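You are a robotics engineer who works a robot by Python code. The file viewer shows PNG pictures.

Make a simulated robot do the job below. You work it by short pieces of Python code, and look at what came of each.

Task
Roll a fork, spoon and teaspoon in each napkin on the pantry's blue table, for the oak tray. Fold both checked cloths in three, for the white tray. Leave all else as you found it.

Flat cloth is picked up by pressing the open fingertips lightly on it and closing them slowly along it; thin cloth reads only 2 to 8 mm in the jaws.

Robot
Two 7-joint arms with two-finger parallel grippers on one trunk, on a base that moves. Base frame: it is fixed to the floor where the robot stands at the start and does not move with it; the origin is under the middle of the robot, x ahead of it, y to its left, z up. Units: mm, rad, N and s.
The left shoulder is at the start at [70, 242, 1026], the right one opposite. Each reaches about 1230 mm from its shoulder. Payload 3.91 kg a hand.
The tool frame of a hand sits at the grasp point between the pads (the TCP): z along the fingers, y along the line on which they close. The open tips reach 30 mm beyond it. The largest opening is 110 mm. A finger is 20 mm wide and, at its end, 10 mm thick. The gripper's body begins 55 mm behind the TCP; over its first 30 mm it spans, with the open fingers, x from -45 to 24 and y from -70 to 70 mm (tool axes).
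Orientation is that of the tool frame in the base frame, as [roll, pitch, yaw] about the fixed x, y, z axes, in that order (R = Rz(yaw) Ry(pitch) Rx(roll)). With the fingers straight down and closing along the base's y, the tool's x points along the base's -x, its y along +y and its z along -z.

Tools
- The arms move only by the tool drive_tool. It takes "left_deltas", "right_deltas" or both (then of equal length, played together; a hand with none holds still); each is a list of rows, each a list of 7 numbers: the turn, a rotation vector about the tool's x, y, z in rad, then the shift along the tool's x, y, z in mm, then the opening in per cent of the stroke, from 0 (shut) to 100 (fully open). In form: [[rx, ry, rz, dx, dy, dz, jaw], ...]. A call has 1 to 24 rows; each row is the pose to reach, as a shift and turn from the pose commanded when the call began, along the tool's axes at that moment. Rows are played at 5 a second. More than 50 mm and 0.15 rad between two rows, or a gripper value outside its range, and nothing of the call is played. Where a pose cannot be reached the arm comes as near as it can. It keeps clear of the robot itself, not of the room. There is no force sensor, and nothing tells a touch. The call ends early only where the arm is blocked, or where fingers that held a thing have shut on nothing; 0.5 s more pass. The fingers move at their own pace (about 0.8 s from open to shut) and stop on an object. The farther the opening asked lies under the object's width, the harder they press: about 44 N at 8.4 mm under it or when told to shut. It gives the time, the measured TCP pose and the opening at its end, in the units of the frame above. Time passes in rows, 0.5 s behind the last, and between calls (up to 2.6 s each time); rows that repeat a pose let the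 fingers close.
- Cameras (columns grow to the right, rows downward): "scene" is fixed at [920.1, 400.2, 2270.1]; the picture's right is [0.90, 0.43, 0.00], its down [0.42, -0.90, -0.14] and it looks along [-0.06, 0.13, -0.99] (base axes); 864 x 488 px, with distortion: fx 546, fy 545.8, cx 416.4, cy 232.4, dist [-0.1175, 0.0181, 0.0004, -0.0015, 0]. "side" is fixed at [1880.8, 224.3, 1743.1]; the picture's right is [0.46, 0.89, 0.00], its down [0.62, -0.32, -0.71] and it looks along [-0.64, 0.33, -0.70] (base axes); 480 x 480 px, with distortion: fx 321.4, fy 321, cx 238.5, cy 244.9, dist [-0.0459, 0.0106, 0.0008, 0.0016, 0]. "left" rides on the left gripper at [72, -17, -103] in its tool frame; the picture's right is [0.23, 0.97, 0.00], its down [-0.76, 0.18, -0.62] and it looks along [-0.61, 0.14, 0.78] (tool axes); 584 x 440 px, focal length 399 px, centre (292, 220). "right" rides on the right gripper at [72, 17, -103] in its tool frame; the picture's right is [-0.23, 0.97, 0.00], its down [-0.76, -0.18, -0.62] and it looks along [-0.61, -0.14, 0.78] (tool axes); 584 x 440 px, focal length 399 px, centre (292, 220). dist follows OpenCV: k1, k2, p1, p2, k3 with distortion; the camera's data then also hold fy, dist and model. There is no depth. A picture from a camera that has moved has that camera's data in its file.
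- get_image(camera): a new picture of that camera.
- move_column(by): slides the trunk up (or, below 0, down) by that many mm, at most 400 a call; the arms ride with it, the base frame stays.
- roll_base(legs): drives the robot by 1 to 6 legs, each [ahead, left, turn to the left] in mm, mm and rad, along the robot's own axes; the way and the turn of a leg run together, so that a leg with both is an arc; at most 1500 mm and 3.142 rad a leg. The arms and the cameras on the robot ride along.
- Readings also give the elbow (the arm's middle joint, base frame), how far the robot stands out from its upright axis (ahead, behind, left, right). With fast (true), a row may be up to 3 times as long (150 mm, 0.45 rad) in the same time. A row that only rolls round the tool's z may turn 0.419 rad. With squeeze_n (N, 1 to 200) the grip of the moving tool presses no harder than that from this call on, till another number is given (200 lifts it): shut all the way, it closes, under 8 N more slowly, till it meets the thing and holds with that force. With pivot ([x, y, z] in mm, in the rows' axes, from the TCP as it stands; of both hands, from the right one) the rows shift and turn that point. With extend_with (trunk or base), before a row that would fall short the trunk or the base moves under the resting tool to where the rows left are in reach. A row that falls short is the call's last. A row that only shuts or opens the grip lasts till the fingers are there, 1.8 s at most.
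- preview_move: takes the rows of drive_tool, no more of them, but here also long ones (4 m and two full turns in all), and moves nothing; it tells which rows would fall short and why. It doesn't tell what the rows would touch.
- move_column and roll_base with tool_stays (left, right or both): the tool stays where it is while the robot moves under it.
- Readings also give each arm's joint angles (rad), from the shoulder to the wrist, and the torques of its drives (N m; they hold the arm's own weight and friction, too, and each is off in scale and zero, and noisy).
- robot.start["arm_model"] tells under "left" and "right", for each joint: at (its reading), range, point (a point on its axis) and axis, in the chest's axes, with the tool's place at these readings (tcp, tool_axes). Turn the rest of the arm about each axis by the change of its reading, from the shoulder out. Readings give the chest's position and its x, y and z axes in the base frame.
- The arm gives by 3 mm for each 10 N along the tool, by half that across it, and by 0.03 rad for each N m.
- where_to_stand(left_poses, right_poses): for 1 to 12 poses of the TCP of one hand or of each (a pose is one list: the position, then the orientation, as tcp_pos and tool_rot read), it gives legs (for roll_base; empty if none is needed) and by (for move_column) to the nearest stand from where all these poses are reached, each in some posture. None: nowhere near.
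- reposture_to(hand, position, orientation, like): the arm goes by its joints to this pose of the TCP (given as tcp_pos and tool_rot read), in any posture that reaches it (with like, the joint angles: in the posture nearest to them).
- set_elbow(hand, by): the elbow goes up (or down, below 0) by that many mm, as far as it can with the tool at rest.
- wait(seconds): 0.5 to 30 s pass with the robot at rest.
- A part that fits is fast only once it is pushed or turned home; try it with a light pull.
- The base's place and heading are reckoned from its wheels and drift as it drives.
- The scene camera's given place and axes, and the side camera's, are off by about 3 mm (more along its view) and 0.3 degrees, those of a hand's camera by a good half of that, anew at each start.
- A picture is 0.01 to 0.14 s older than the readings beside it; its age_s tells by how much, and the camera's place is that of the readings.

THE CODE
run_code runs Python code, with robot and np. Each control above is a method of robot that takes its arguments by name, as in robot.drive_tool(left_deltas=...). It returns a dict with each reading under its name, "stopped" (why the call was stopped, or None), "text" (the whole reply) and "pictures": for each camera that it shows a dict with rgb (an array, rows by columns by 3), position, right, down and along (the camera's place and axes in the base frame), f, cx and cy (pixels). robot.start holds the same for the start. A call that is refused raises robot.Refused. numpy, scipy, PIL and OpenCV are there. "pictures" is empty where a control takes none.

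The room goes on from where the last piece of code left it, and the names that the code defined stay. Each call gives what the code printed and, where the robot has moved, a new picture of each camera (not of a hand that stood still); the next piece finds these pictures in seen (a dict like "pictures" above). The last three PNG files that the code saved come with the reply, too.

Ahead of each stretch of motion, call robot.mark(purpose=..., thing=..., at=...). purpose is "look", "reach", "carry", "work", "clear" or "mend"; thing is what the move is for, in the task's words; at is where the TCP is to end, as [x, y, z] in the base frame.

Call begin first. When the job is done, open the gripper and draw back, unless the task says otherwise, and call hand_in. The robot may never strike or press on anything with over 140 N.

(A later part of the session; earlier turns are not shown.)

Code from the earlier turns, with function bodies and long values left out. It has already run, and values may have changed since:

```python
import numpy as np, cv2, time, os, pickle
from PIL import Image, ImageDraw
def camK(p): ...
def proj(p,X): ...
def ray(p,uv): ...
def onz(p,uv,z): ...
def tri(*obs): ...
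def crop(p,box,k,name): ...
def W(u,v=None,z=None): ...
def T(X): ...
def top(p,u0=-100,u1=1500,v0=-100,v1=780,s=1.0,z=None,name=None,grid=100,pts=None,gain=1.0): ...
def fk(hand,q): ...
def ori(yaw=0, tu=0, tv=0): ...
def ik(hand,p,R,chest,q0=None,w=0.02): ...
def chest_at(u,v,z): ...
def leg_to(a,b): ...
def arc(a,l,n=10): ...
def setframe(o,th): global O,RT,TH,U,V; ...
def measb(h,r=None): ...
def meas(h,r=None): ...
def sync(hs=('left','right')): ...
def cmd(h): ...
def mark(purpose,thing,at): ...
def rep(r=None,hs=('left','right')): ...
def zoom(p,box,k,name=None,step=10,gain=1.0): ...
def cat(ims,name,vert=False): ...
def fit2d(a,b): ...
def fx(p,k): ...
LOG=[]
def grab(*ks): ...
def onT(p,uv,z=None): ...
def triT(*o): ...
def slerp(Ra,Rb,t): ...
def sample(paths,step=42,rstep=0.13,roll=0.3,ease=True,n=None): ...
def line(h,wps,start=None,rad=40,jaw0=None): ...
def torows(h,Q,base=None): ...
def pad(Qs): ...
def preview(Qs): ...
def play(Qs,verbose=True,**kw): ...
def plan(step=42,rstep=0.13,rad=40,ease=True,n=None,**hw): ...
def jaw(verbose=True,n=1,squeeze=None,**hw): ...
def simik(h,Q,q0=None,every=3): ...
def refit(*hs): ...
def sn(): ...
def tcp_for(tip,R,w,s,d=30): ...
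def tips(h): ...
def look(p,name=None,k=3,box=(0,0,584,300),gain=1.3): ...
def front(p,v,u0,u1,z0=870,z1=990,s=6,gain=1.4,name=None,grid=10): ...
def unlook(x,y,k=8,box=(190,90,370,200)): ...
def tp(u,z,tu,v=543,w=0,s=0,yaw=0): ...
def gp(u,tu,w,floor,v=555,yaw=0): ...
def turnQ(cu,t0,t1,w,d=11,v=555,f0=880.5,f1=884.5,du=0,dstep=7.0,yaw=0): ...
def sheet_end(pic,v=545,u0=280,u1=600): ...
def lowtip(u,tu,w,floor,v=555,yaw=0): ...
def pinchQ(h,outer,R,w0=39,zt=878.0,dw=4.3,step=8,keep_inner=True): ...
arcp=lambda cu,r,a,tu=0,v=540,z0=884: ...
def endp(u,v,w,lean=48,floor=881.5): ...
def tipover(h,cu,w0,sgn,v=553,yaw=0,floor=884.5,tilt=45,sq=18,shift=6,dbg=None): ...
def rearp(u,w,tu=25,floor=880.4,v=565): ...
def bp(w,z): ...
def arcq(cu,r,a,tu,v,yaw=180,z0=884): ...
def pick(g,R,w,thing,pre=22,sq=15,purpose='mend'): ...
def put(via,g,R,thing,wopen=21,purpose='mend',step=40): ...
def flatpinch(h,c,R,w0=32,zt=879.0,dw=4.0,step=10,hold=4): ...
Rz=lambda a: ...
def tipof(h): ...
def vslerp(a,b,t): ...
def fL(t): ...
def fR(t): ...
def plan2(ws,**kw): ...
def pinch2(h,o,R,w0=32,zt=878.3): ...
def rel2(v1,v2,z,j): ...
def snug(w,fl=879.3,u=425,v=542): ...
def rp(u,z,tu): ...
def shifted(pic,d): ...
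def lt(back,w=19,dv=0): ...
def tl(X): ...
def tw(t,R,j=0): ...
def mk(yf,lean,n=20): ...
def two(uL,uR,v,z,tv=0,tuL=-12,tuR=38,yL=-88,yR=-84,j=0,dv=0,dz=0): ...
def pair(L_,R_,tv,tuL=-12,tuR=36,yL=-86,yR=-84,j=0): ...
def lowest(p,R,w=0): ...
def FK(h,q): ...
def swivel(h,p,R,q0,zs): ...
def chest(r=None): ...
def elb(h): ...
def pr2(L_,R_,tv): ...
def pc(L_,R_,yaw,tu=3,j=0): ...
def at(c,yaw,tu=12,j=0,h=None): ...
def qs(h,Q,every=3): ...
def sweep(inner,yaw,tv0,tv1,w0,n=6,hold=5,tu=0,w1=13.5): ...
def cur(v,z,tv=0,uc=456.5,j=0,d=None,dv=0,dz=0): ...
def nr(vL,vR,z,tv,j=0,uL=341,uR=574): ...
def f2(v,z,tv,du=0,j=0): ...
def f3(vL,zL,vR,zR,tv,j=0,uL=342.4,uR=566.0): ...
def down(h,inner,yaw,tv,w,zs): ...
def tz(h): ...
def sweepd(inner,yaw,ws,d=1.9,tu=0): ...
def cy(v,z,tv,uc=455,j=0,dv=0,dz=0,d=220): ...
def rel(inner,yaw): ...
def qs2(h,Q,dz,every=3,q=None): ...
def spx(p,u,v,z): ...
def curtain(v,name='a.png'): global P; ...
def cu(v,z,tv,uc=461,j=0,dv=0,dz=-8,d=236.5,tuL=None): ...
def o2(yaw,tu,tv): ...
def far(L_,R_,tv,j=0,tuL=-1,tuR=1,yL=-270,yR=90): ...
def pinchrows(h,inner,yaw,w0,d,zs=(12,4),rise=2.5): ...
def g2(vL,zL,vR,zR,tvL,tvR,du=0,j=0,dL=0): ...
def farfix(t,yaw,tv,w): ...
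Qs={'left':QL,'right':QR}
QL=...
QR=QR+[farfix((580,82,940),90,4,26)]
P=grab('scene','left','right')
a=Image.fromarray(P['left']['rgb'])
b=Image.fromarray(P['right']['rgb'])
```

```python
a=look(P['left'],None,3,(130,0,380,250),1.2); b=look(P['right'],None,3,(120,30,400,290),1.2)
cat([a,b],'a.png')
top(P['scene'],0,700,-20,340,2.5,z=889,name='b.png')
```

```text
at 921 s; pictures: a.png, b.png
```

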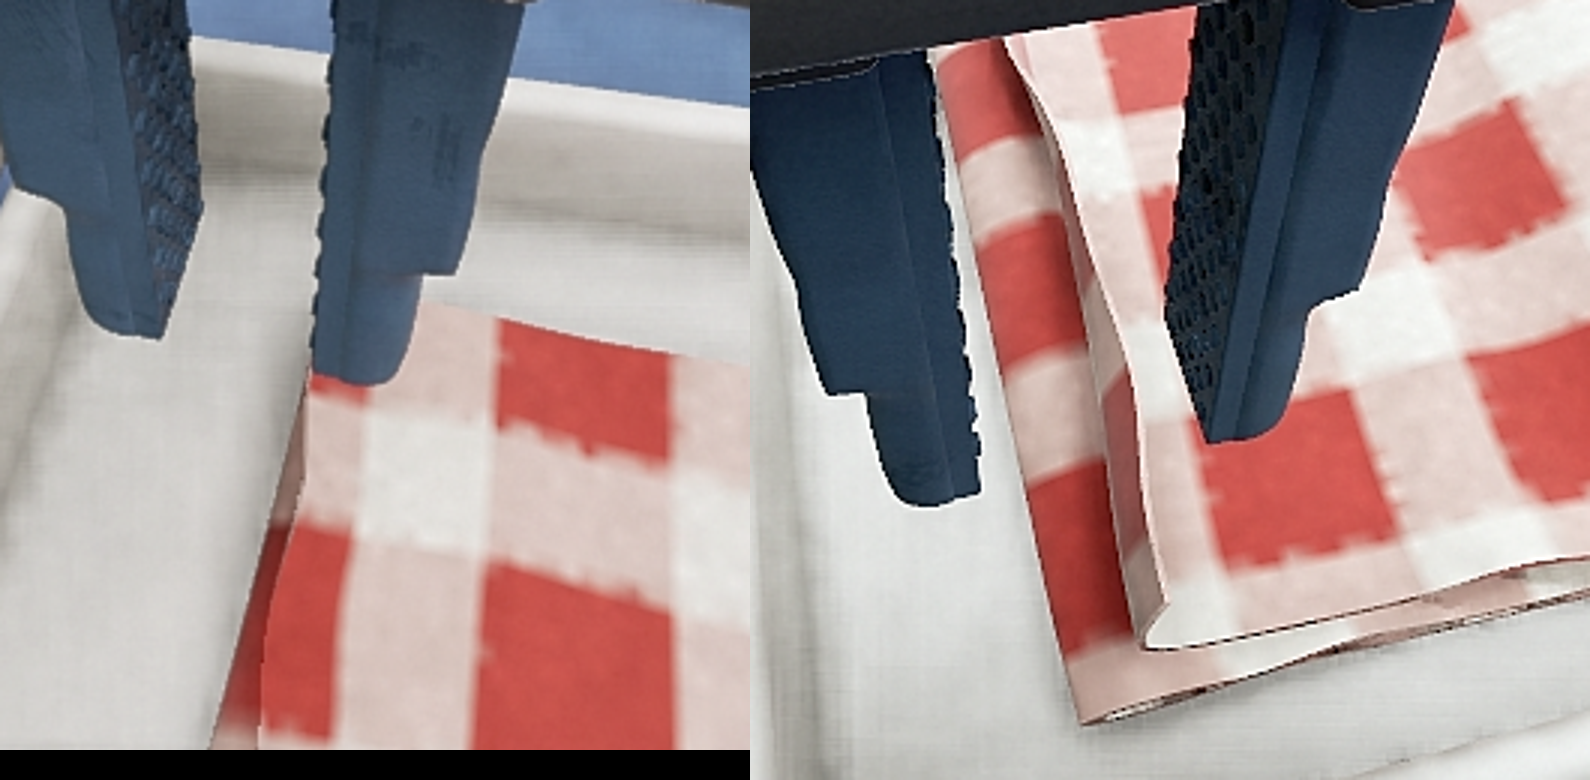

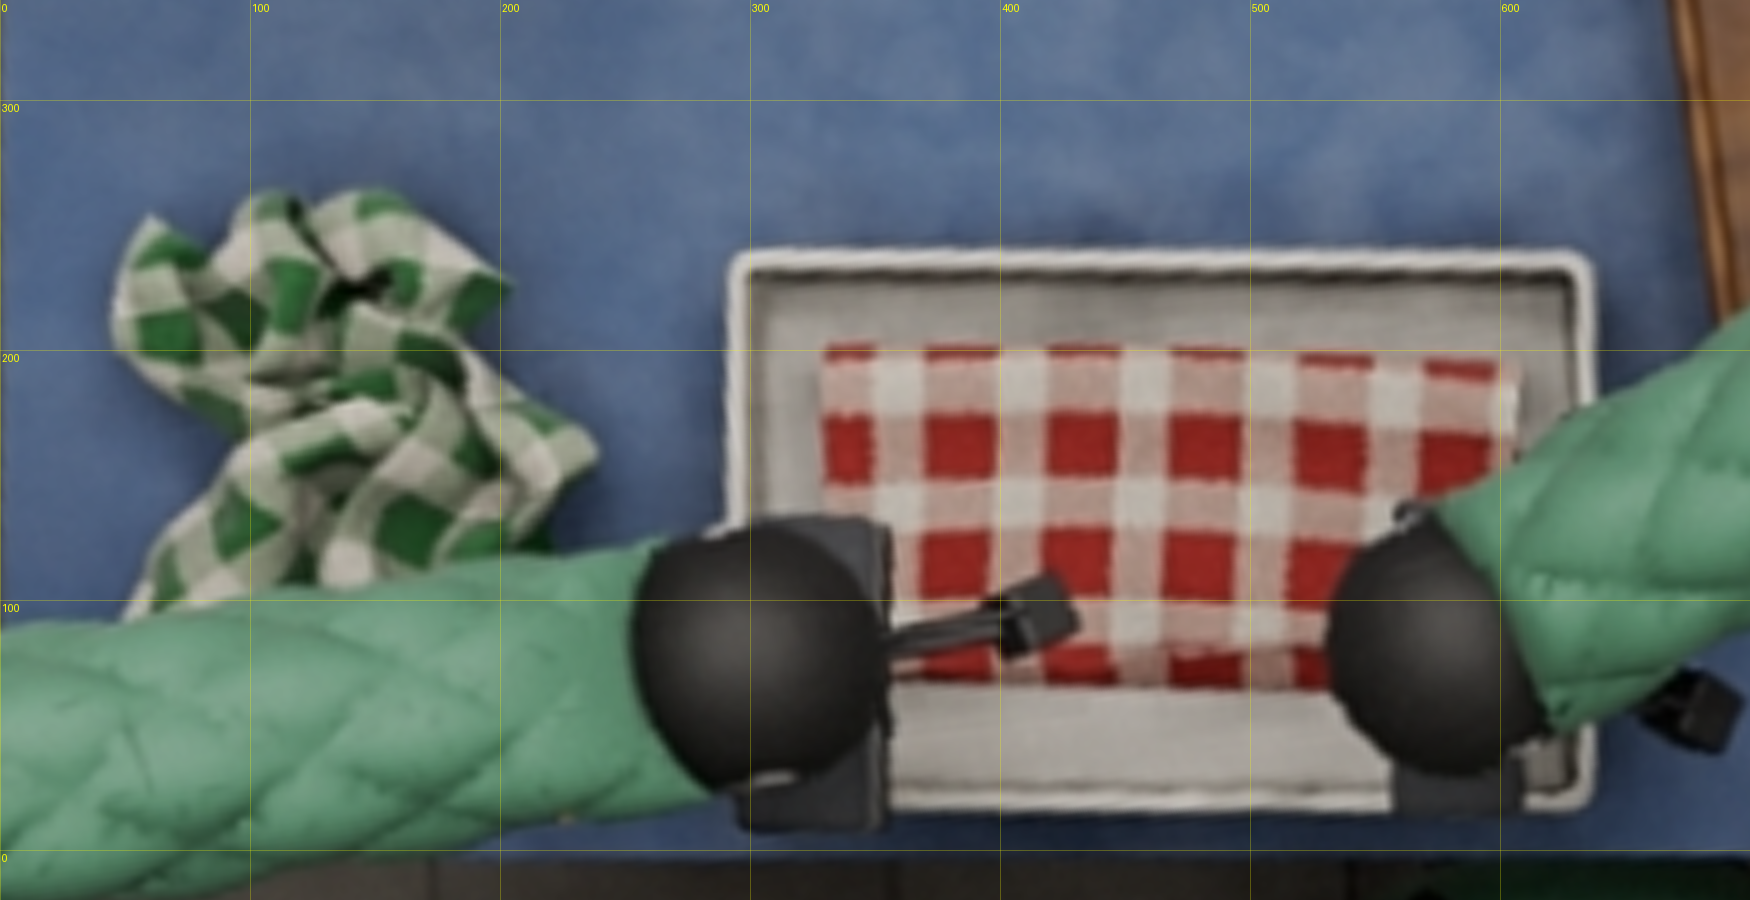

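View /workdir/runs/start0/b.png

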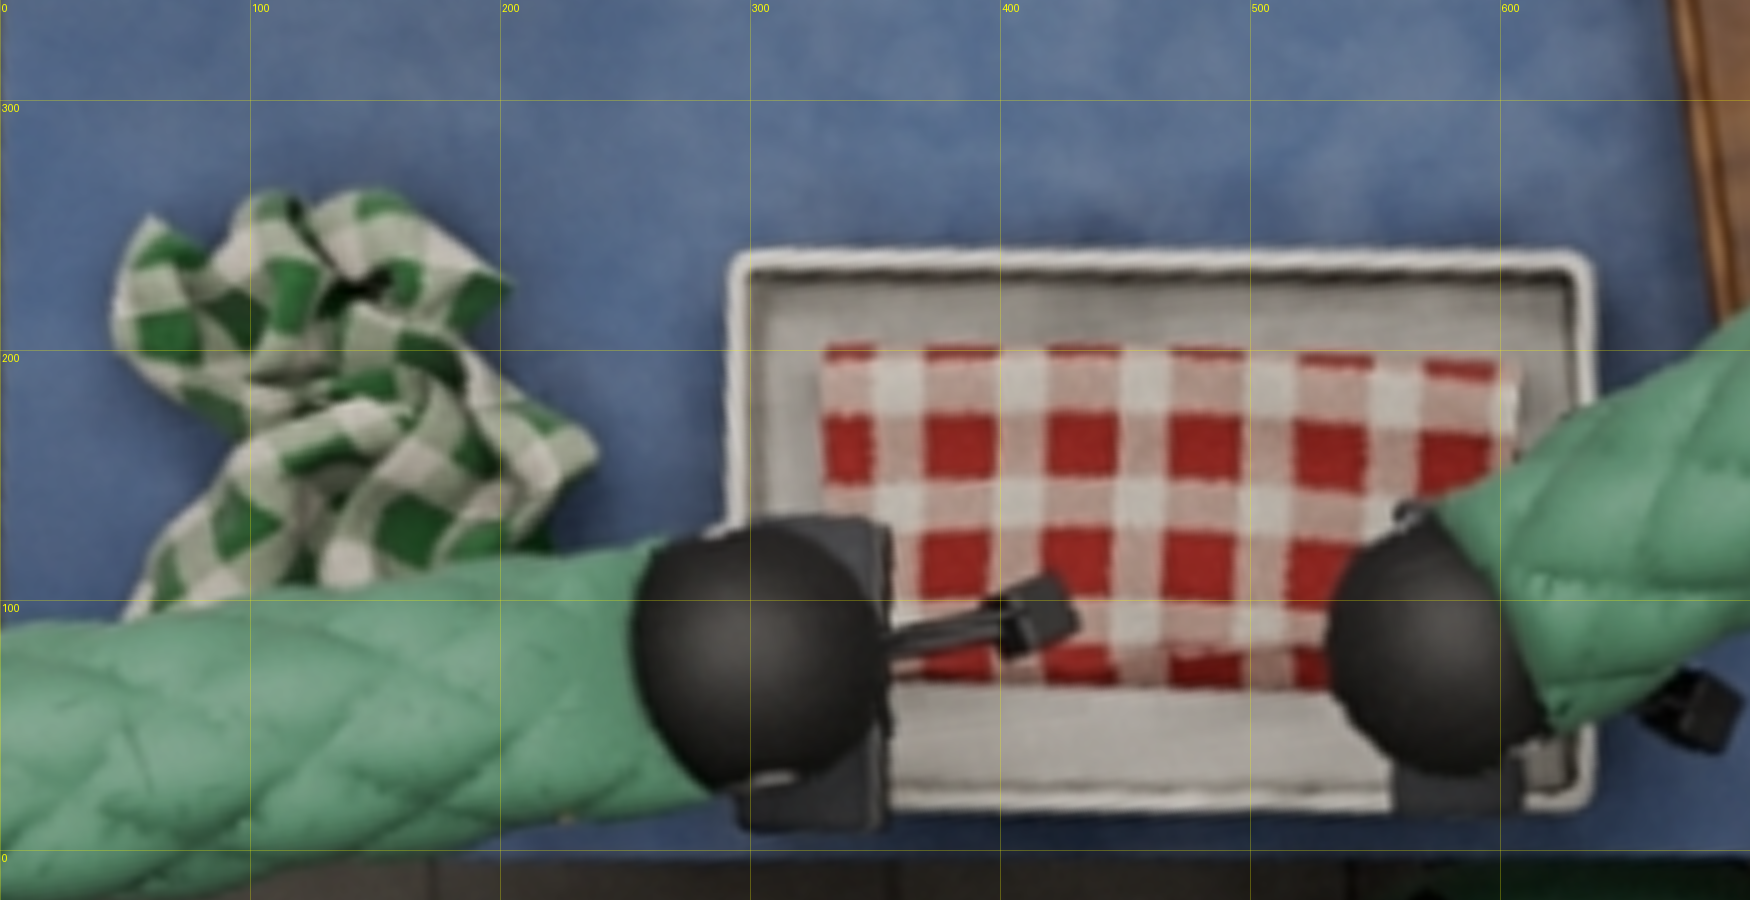

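```python
print(len(LOG), type(LOG[-1]))
x=LOG[-1]
print(x if not isinstance(x,(dict,tuple,list)) else (list(x.keys()) if isinstance(x,dict) else [type(i) for i in x]))
```

```text
212 <class 'dict'>
['scene', 'left', 'right']
at 921 s; pictures: none, as the robot has not moved
```

```python
pts=np.array([(u,v,890) for u in (50,140,235) for v in (40,150,260)],float)
res=[]
for i,L in enumerate(LOG):
    for k,p in L.items():
        if k not in('left','right'): continue
        try:
            ok=0
            for q in pts:
                qb=W(q); d=qb-np.array(p['position']); z=d@np.array(p['along'])
                if z<=0: continue
                x=p['cx']+p['f']*(d@np.array(p['right']))/z; y=p['cy']+p['f']*(d@np.array(p['down']))/z
                if 0<x<584 and 0<y<240: ok+=1
            if ok>=4:
                rgb=p['rgb'].astype(int); g=((rgb[...,1]>rgb[...,0]+25)&(rgb[...,1]>rgb[...,2]+25)).sum()
                res.append((i,k,ok,int(g),T(p['position']).round().tolist()))
        except Exception as e: print(i,k,e)
for r in res: print(r)
```

```text
(98, 'right', 6, 2145, [706.0, 255.0, 1385.0])
(173, 'left', 9, 2090, [413.0, 234.0, 1429.0])
(173, 'right', 5, 641, [645.0, 200.0, 1432.0])
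(197, 'left', 9, 1703, [413.0, 343.0, 1437.0])
(197, 'right', 6, 2254, [647.0, 309.0, 1428.0])
(198, 'left', 9, 1789, [413.0, 343.0, 1437.0])
(198, 'right', 6, 2324, [647.0, 309.0, 1428.0])
(200, 'left', 9, 1563, [411.0, 297.0, 1459.0])
(200, 'right', 6, 2132, [653.0, 264.0, 1454.0])
(201, 'left', 4, 461, [365.0, 298.0, 1474.0])
(201, 'right', 6, 2159, [652.0, 264.0, 1453.0])
(202, 'left', 7, 2202, [449.0, 296.0, 1433.0])
(202, 'right', 6, 2194, [653.0, 264.0, 1453.0])
(203, 'left', 4, 3796, [449.0, 114.0, 1091.0])
at 921 s; pictures: none, as the robot has not moved
```

```python
best=[]
for i,L in enumerate(LOG):
    if 'scene' in L:
        I=np.array(top(L['scene'],20,270,10,290,1,z=890,grid=1000)).astype(float)
        best.append((i,I))
ref=best[0][1]
good=[(i,I) for i,I in best if np.abs(I-ref).mean()<6]
print(len(best),len(good))
avg=np.mean([LOG[i]['scene']['rgb'].astype(float) for i,_ in good],0)
GS=dict(LOG[good[0][0]]['scene']); GS['rgb']=avg.astype(np.uint8)
ims=[top(GS,10,290,0,300,3,z=888,gain=1.3,grid=50), top(LOG[173]['left'],10,290,0,300,3,z=888,gain=1.1,grid=50)]
cat(ims,'a.png')
ims=[top(LOG[197]['left'],10,290,0,300,3,z=888,gain=1.1,grid=50), top(LOG[203]['left'],10,290,0,300,3,z=888,gain=1.1,grid=50)]
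cat(ims,'b.png')
```

```text
148 1
at 921 s; pictures: a.png, b.png
```

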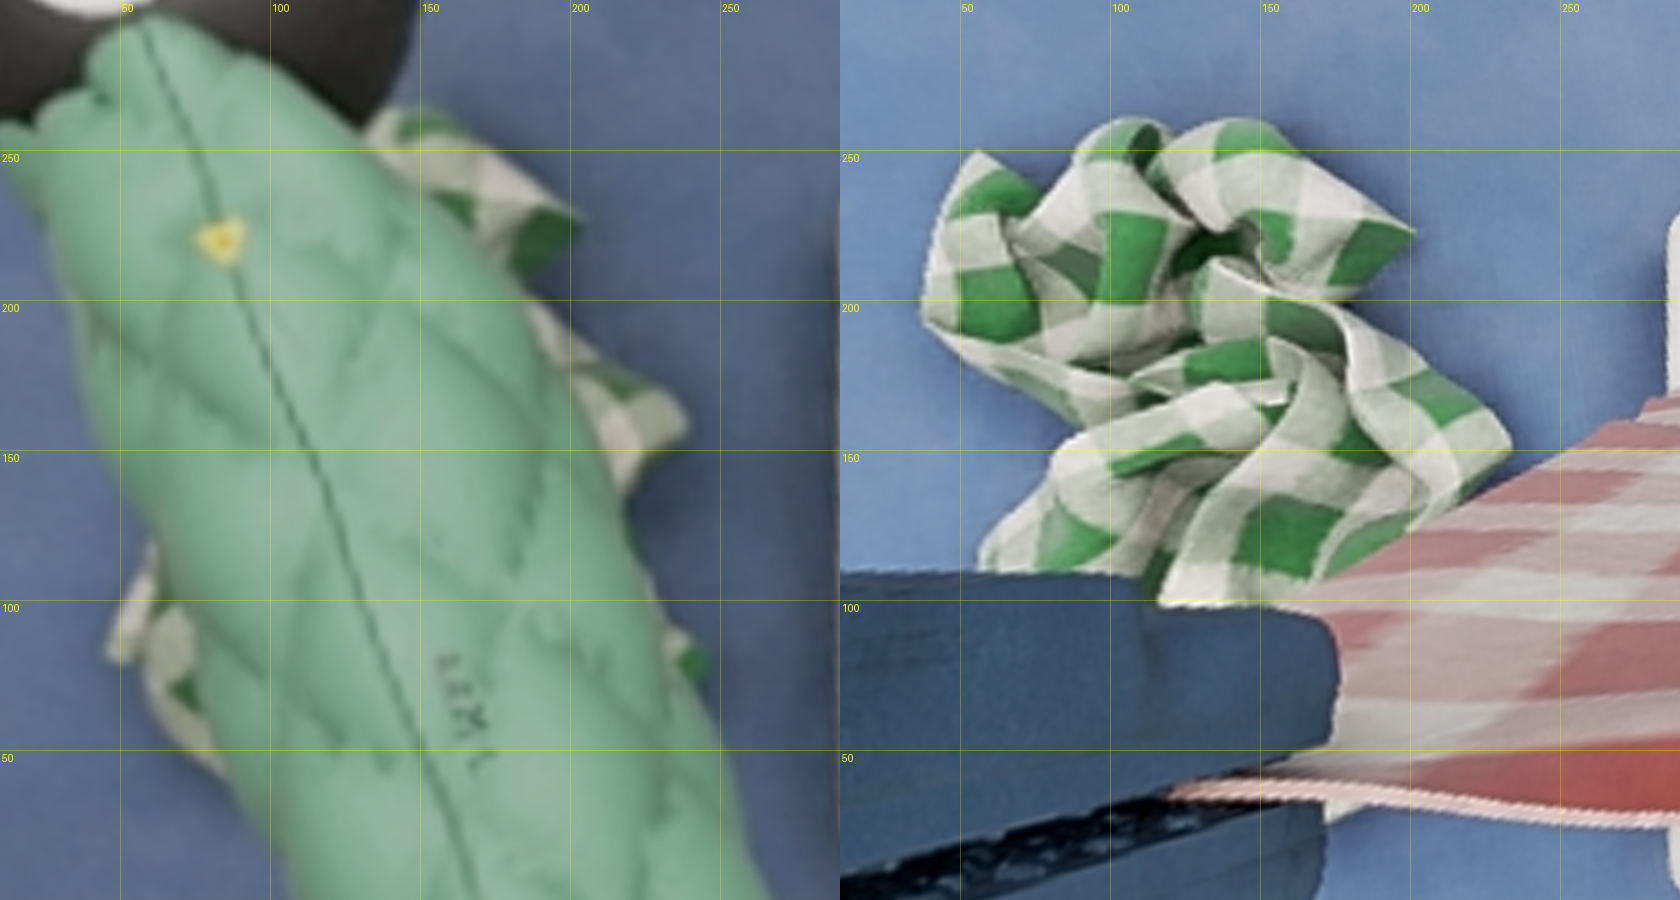

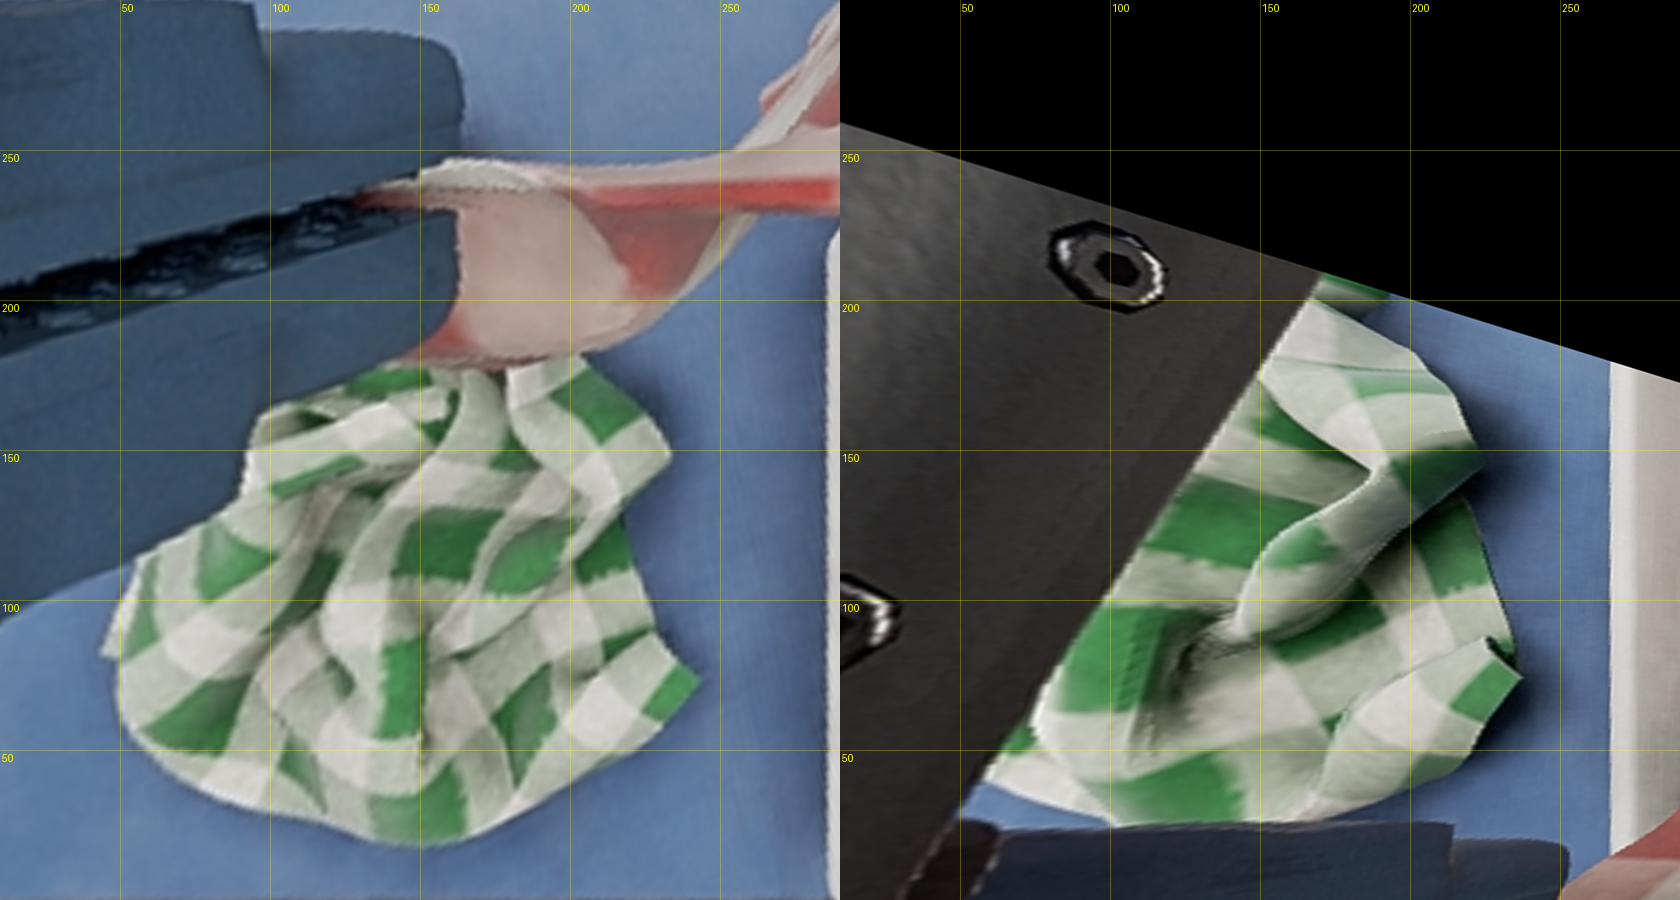

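View /workdir/runs/start0/a.png

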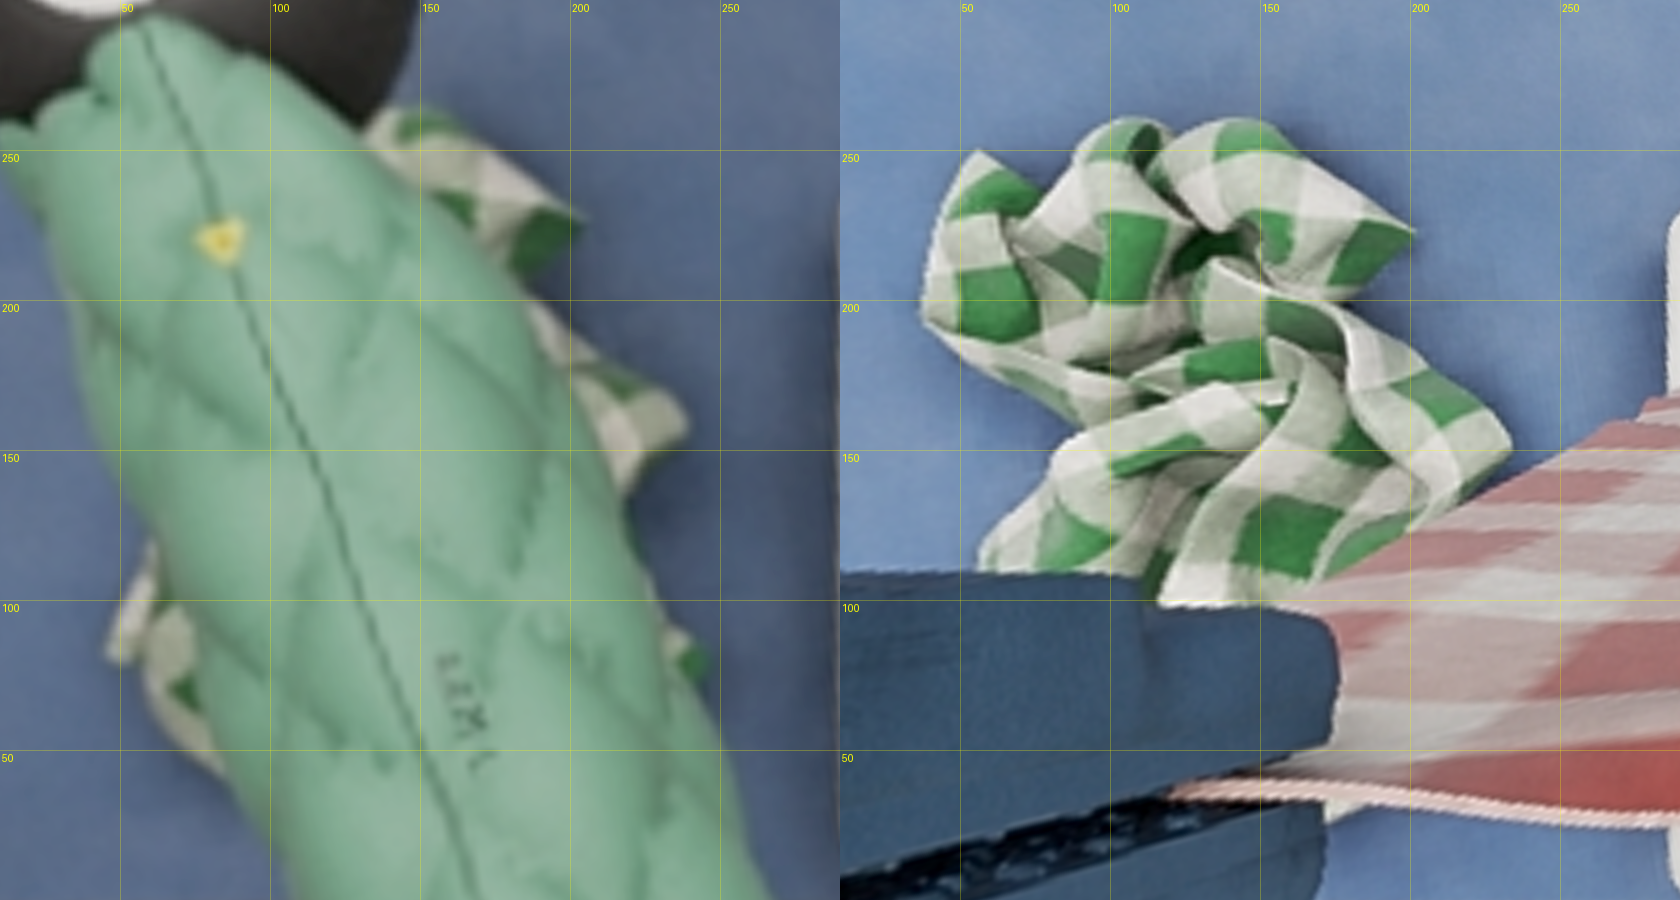

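View /workdir/runs/start0/b.png

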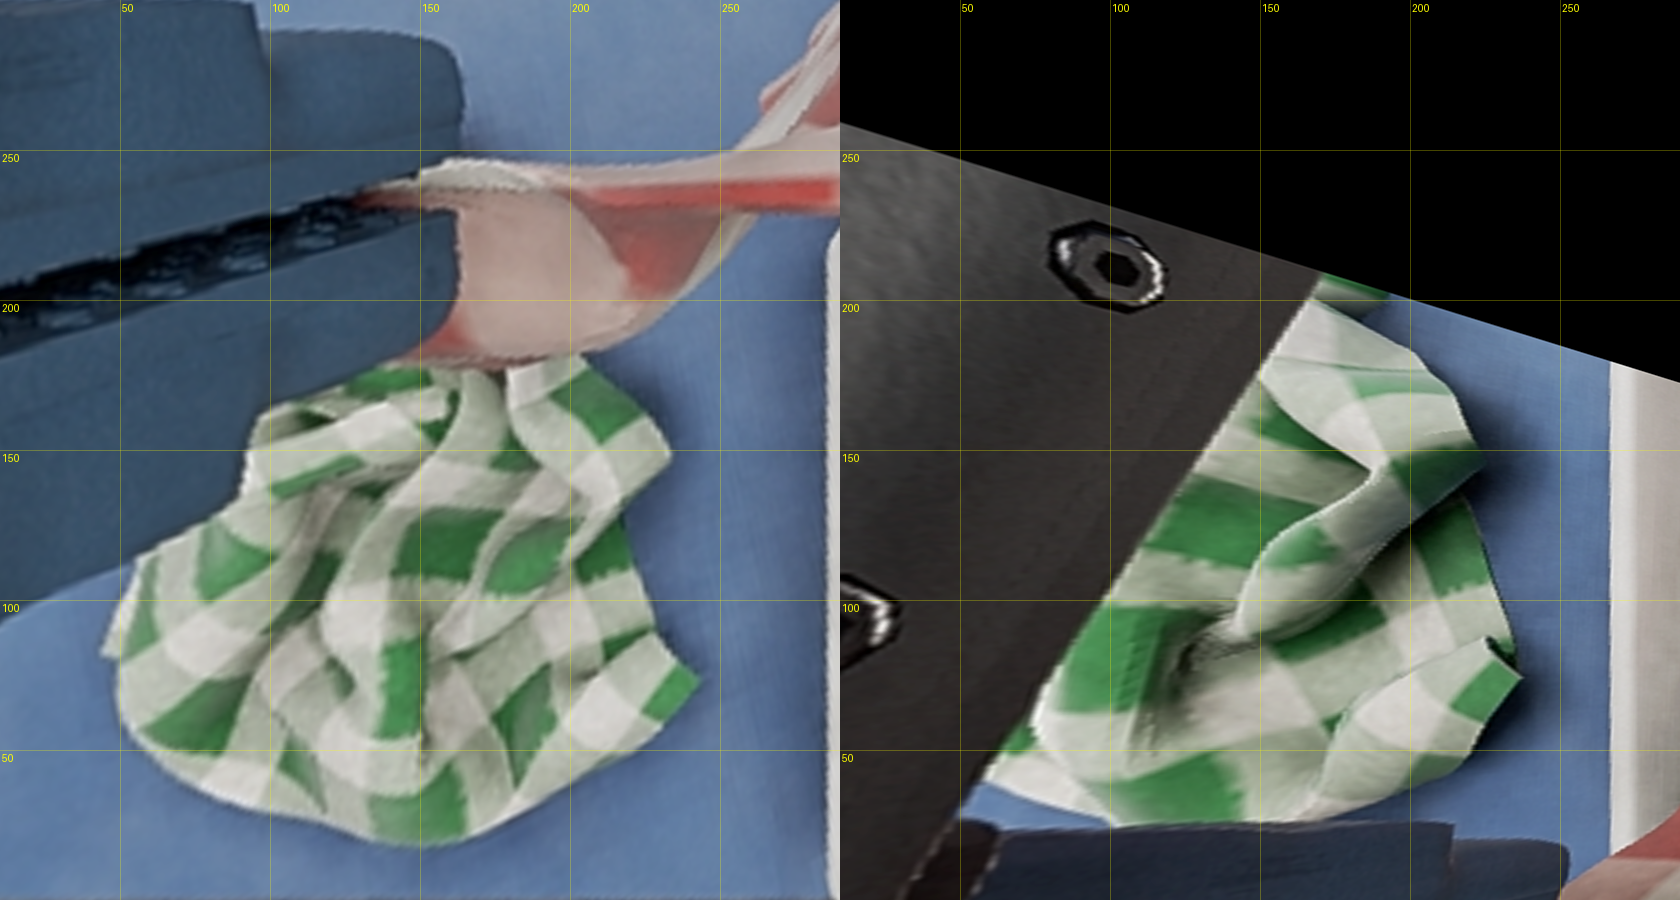

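```python
ims=[top(LOG[i][k],10,260,150,300,3.4,z=882,gain=1.1,grid=50) for i,k in [(173,'left'),(197,'right'),(202,'right'),(98,'right')]]
ims2=[top(P['scene'],10,260,150,300,3.4,z=882,gain=1.3,grid=50), top(LOG[202]['left'],10,260,150,300,3.4,z=882,gain=1.1,grid=50)]
cat([cat(ims[:2],None),cat(ims[2:],None),cat(ims2,None)],'a.png',vert=True)
```

```text
at 921 s; pictures: a.png
```

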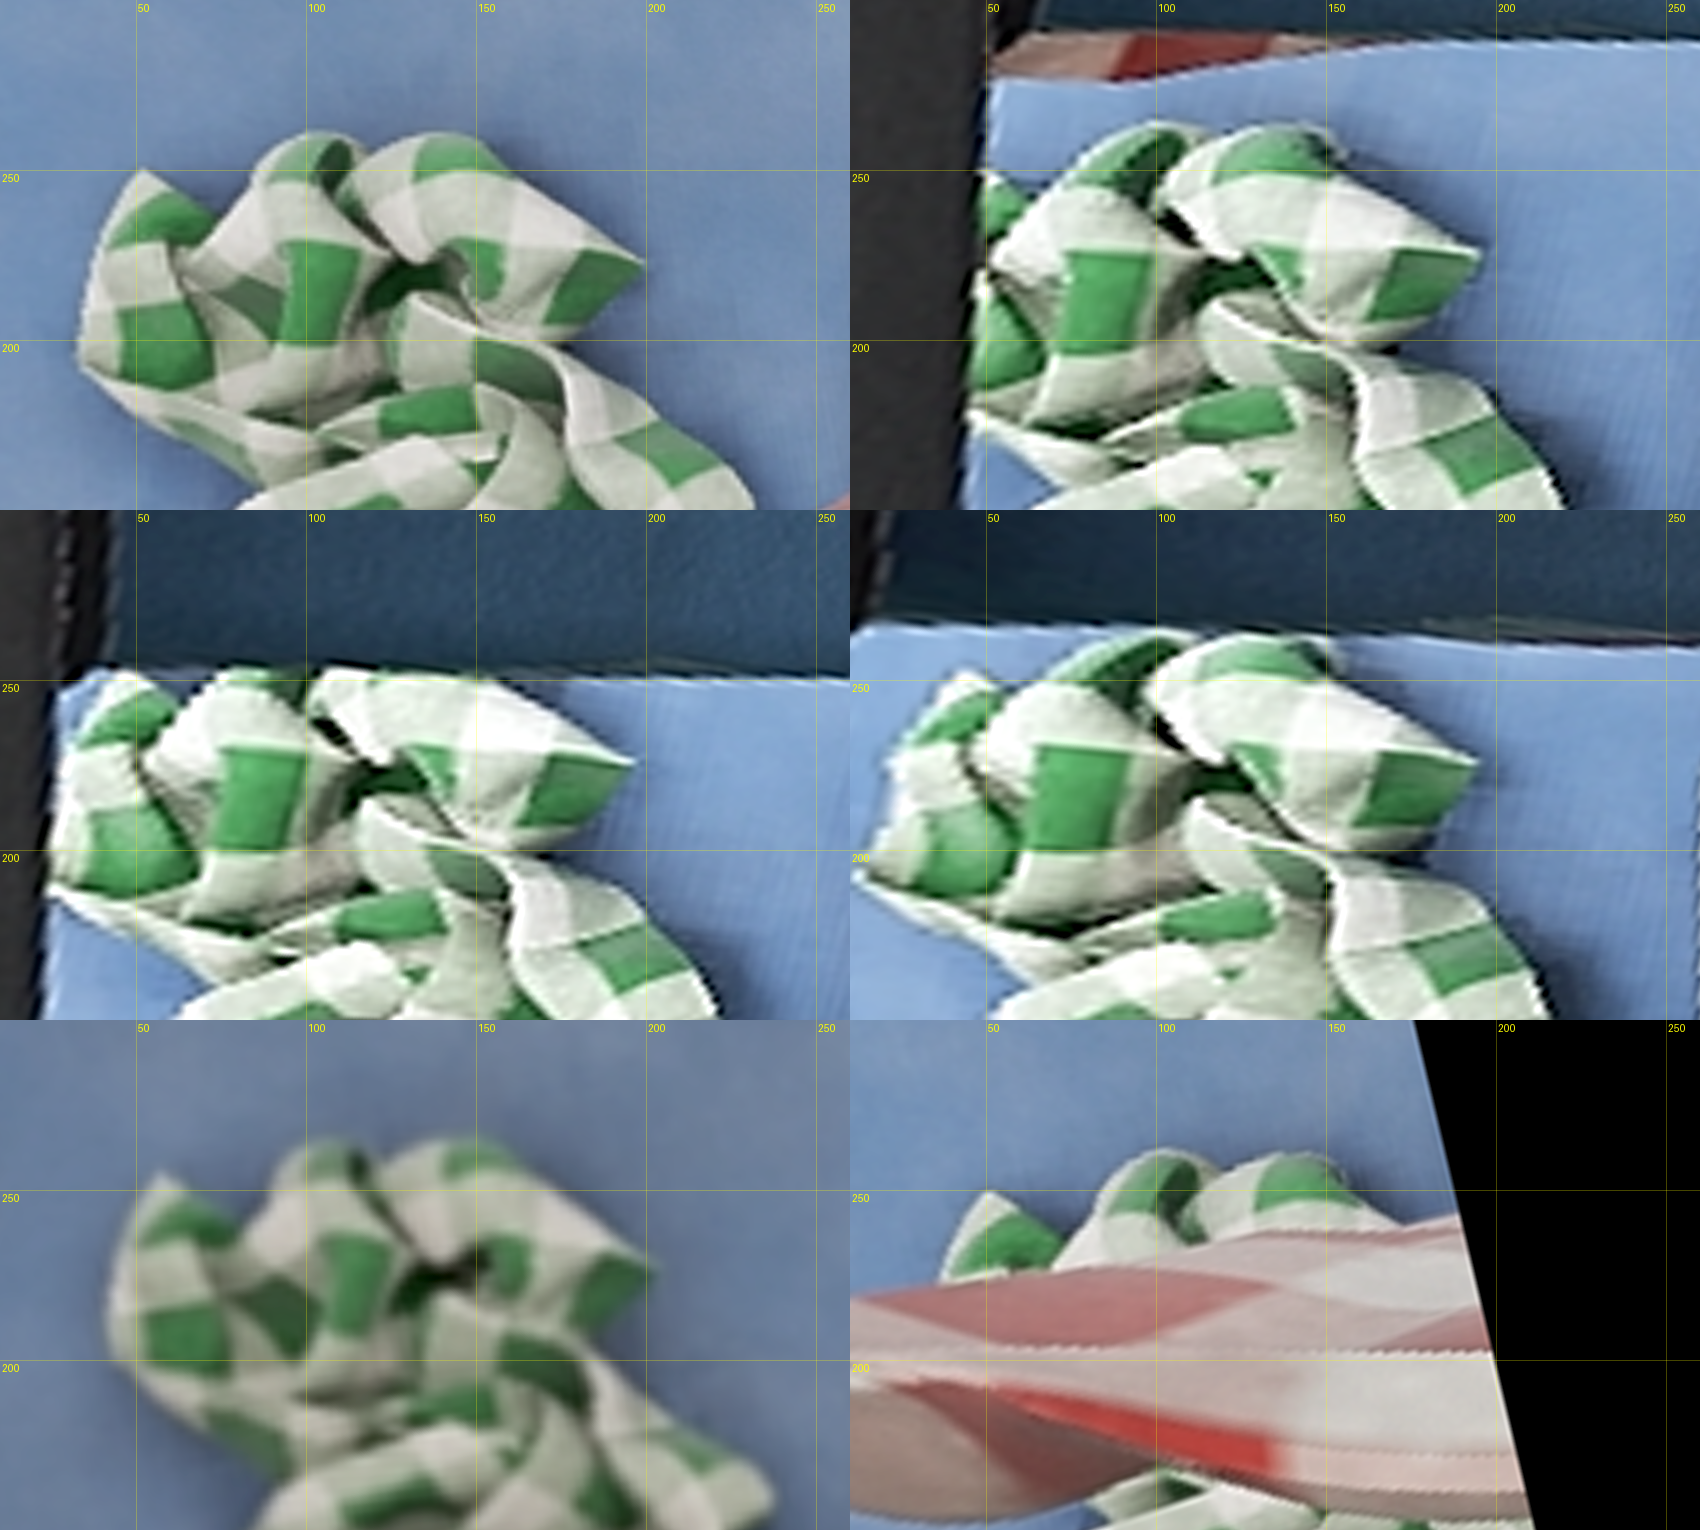

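View /workdir/runs/start0/a.png

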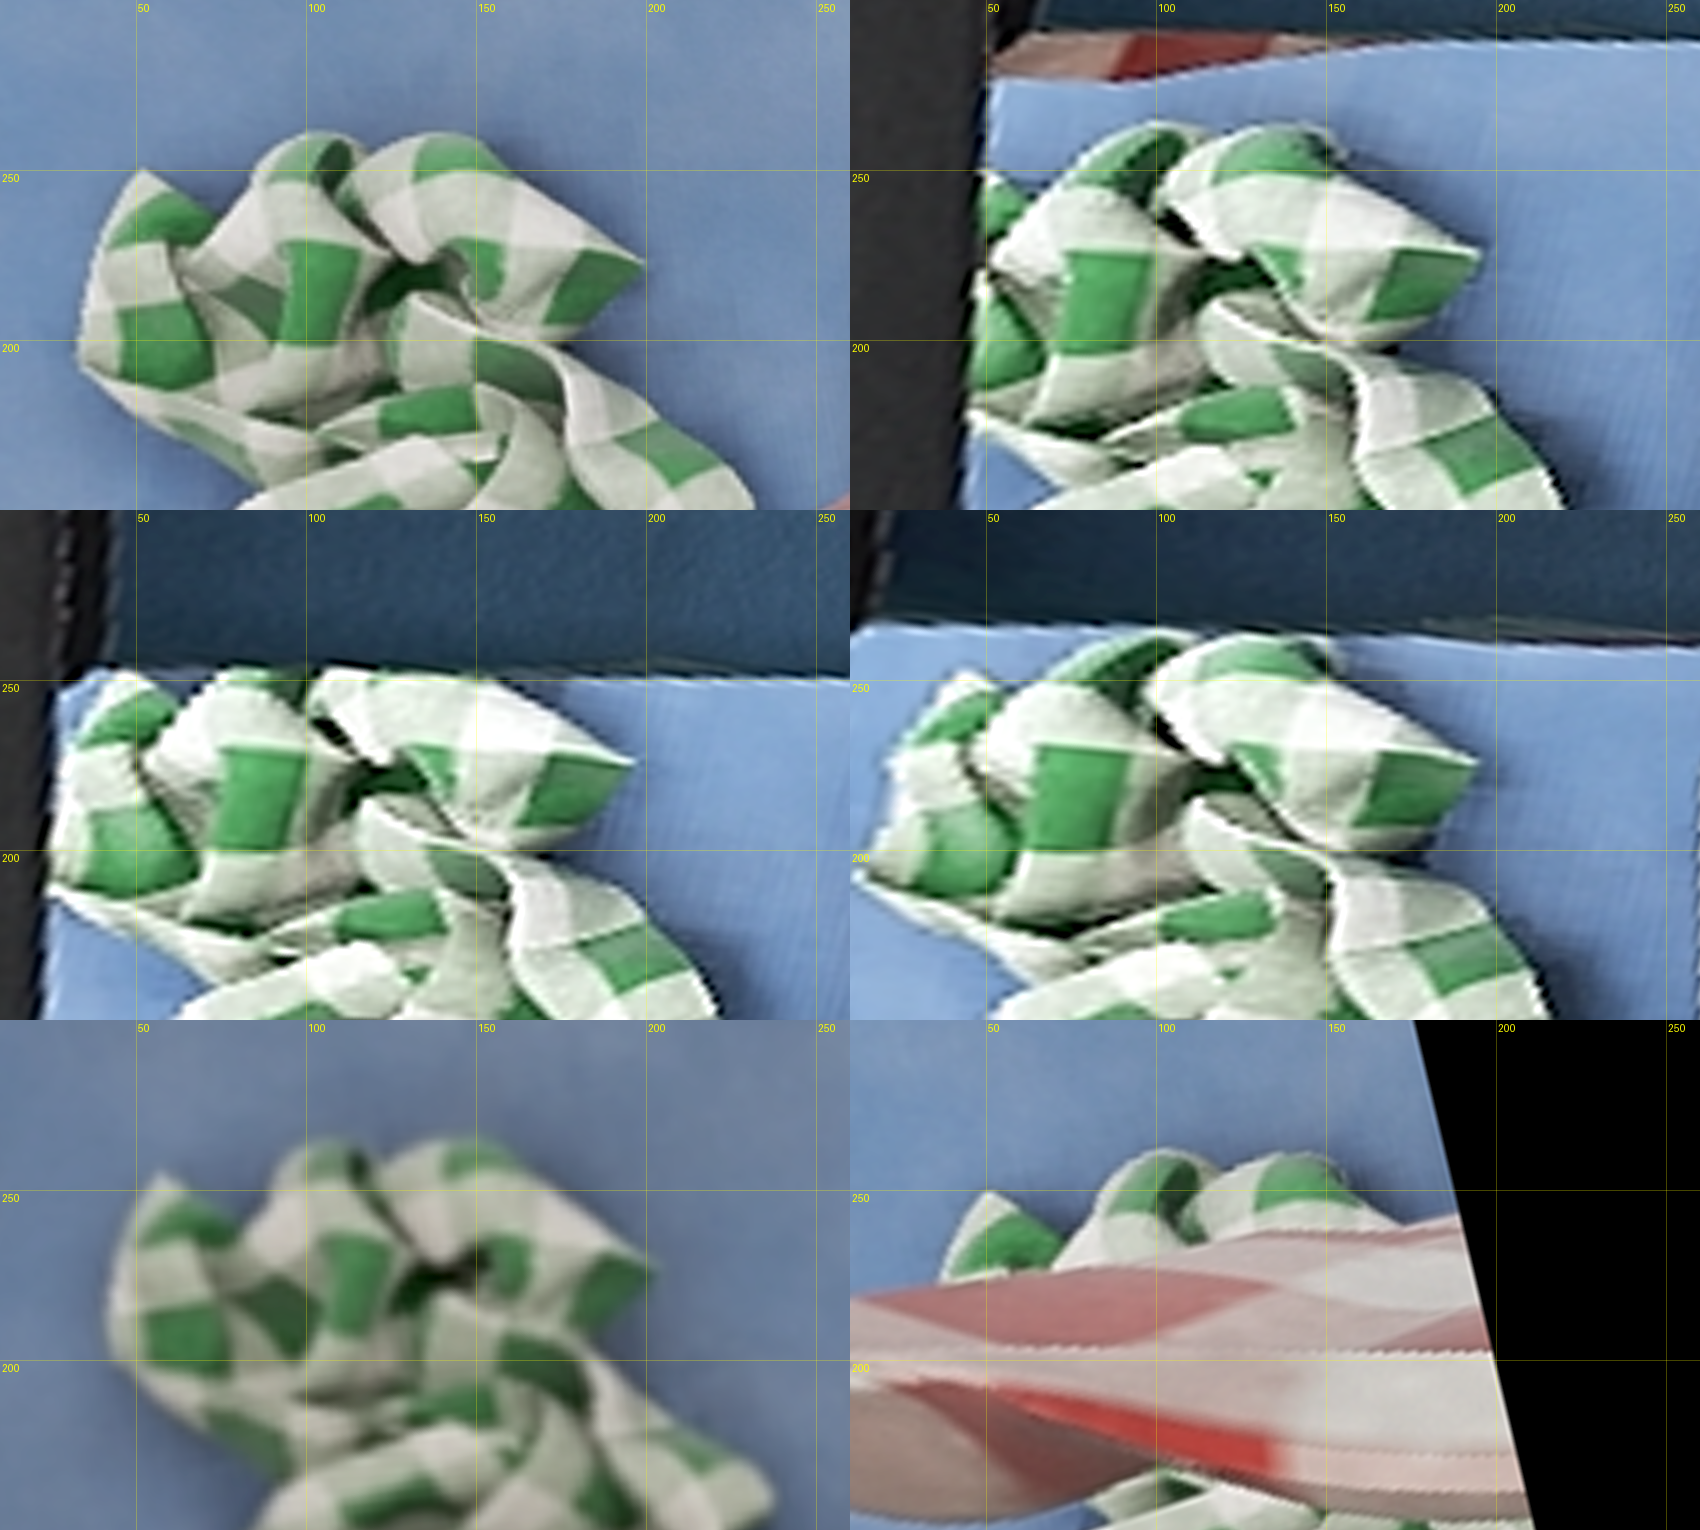

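```python
Qs=plan(left=[(np.array([330,70,1000.]),o2(-270,0,2),26),(np.array([215,100,1045.]),o2(-270,0,0),35)])
qs('left',Qs['left'],2)
mark('reach','green checked cloth',(215,100,1045))
play(Qs)
P=grab('scene','left','right')
look(P['left'],'a.png',3,(0,0,584,300),1.1)
```

```text
left 0 [340.  66. 957.] [ 1.28  1.25 -2.09  2.39 -2.21  1.15 -0.25] 0.0 0.0 [ -84.  -50. 1408.]
left 2 [271.  85. 993.] [ 1.29  1.44 -2.    2.38 -2.13  1.15 -0.47] 0.0 0.0 [-114. -138. 1440.]
left 4 [ 215.  100. 1015.] [ 1.29  1.55 -1.93  2.35 -2.05  1.14 -0.64] 0.0 0.0 [-123. -193. 1458.]
t 922.1 stopped None chest [ 651.38 -315.32 1484.6 ]
  left [ 214.46  100.97 1045.5 ] grip 33.3 off [-0.54  0.97  0.5 ] 0.005 q [ 1.43  1.55 -2.06  2.36 -2.06  1.15 -0.63] elb [-123. -197. 1462.]
at 922 s; pictures: scene, left, side, a.png
```

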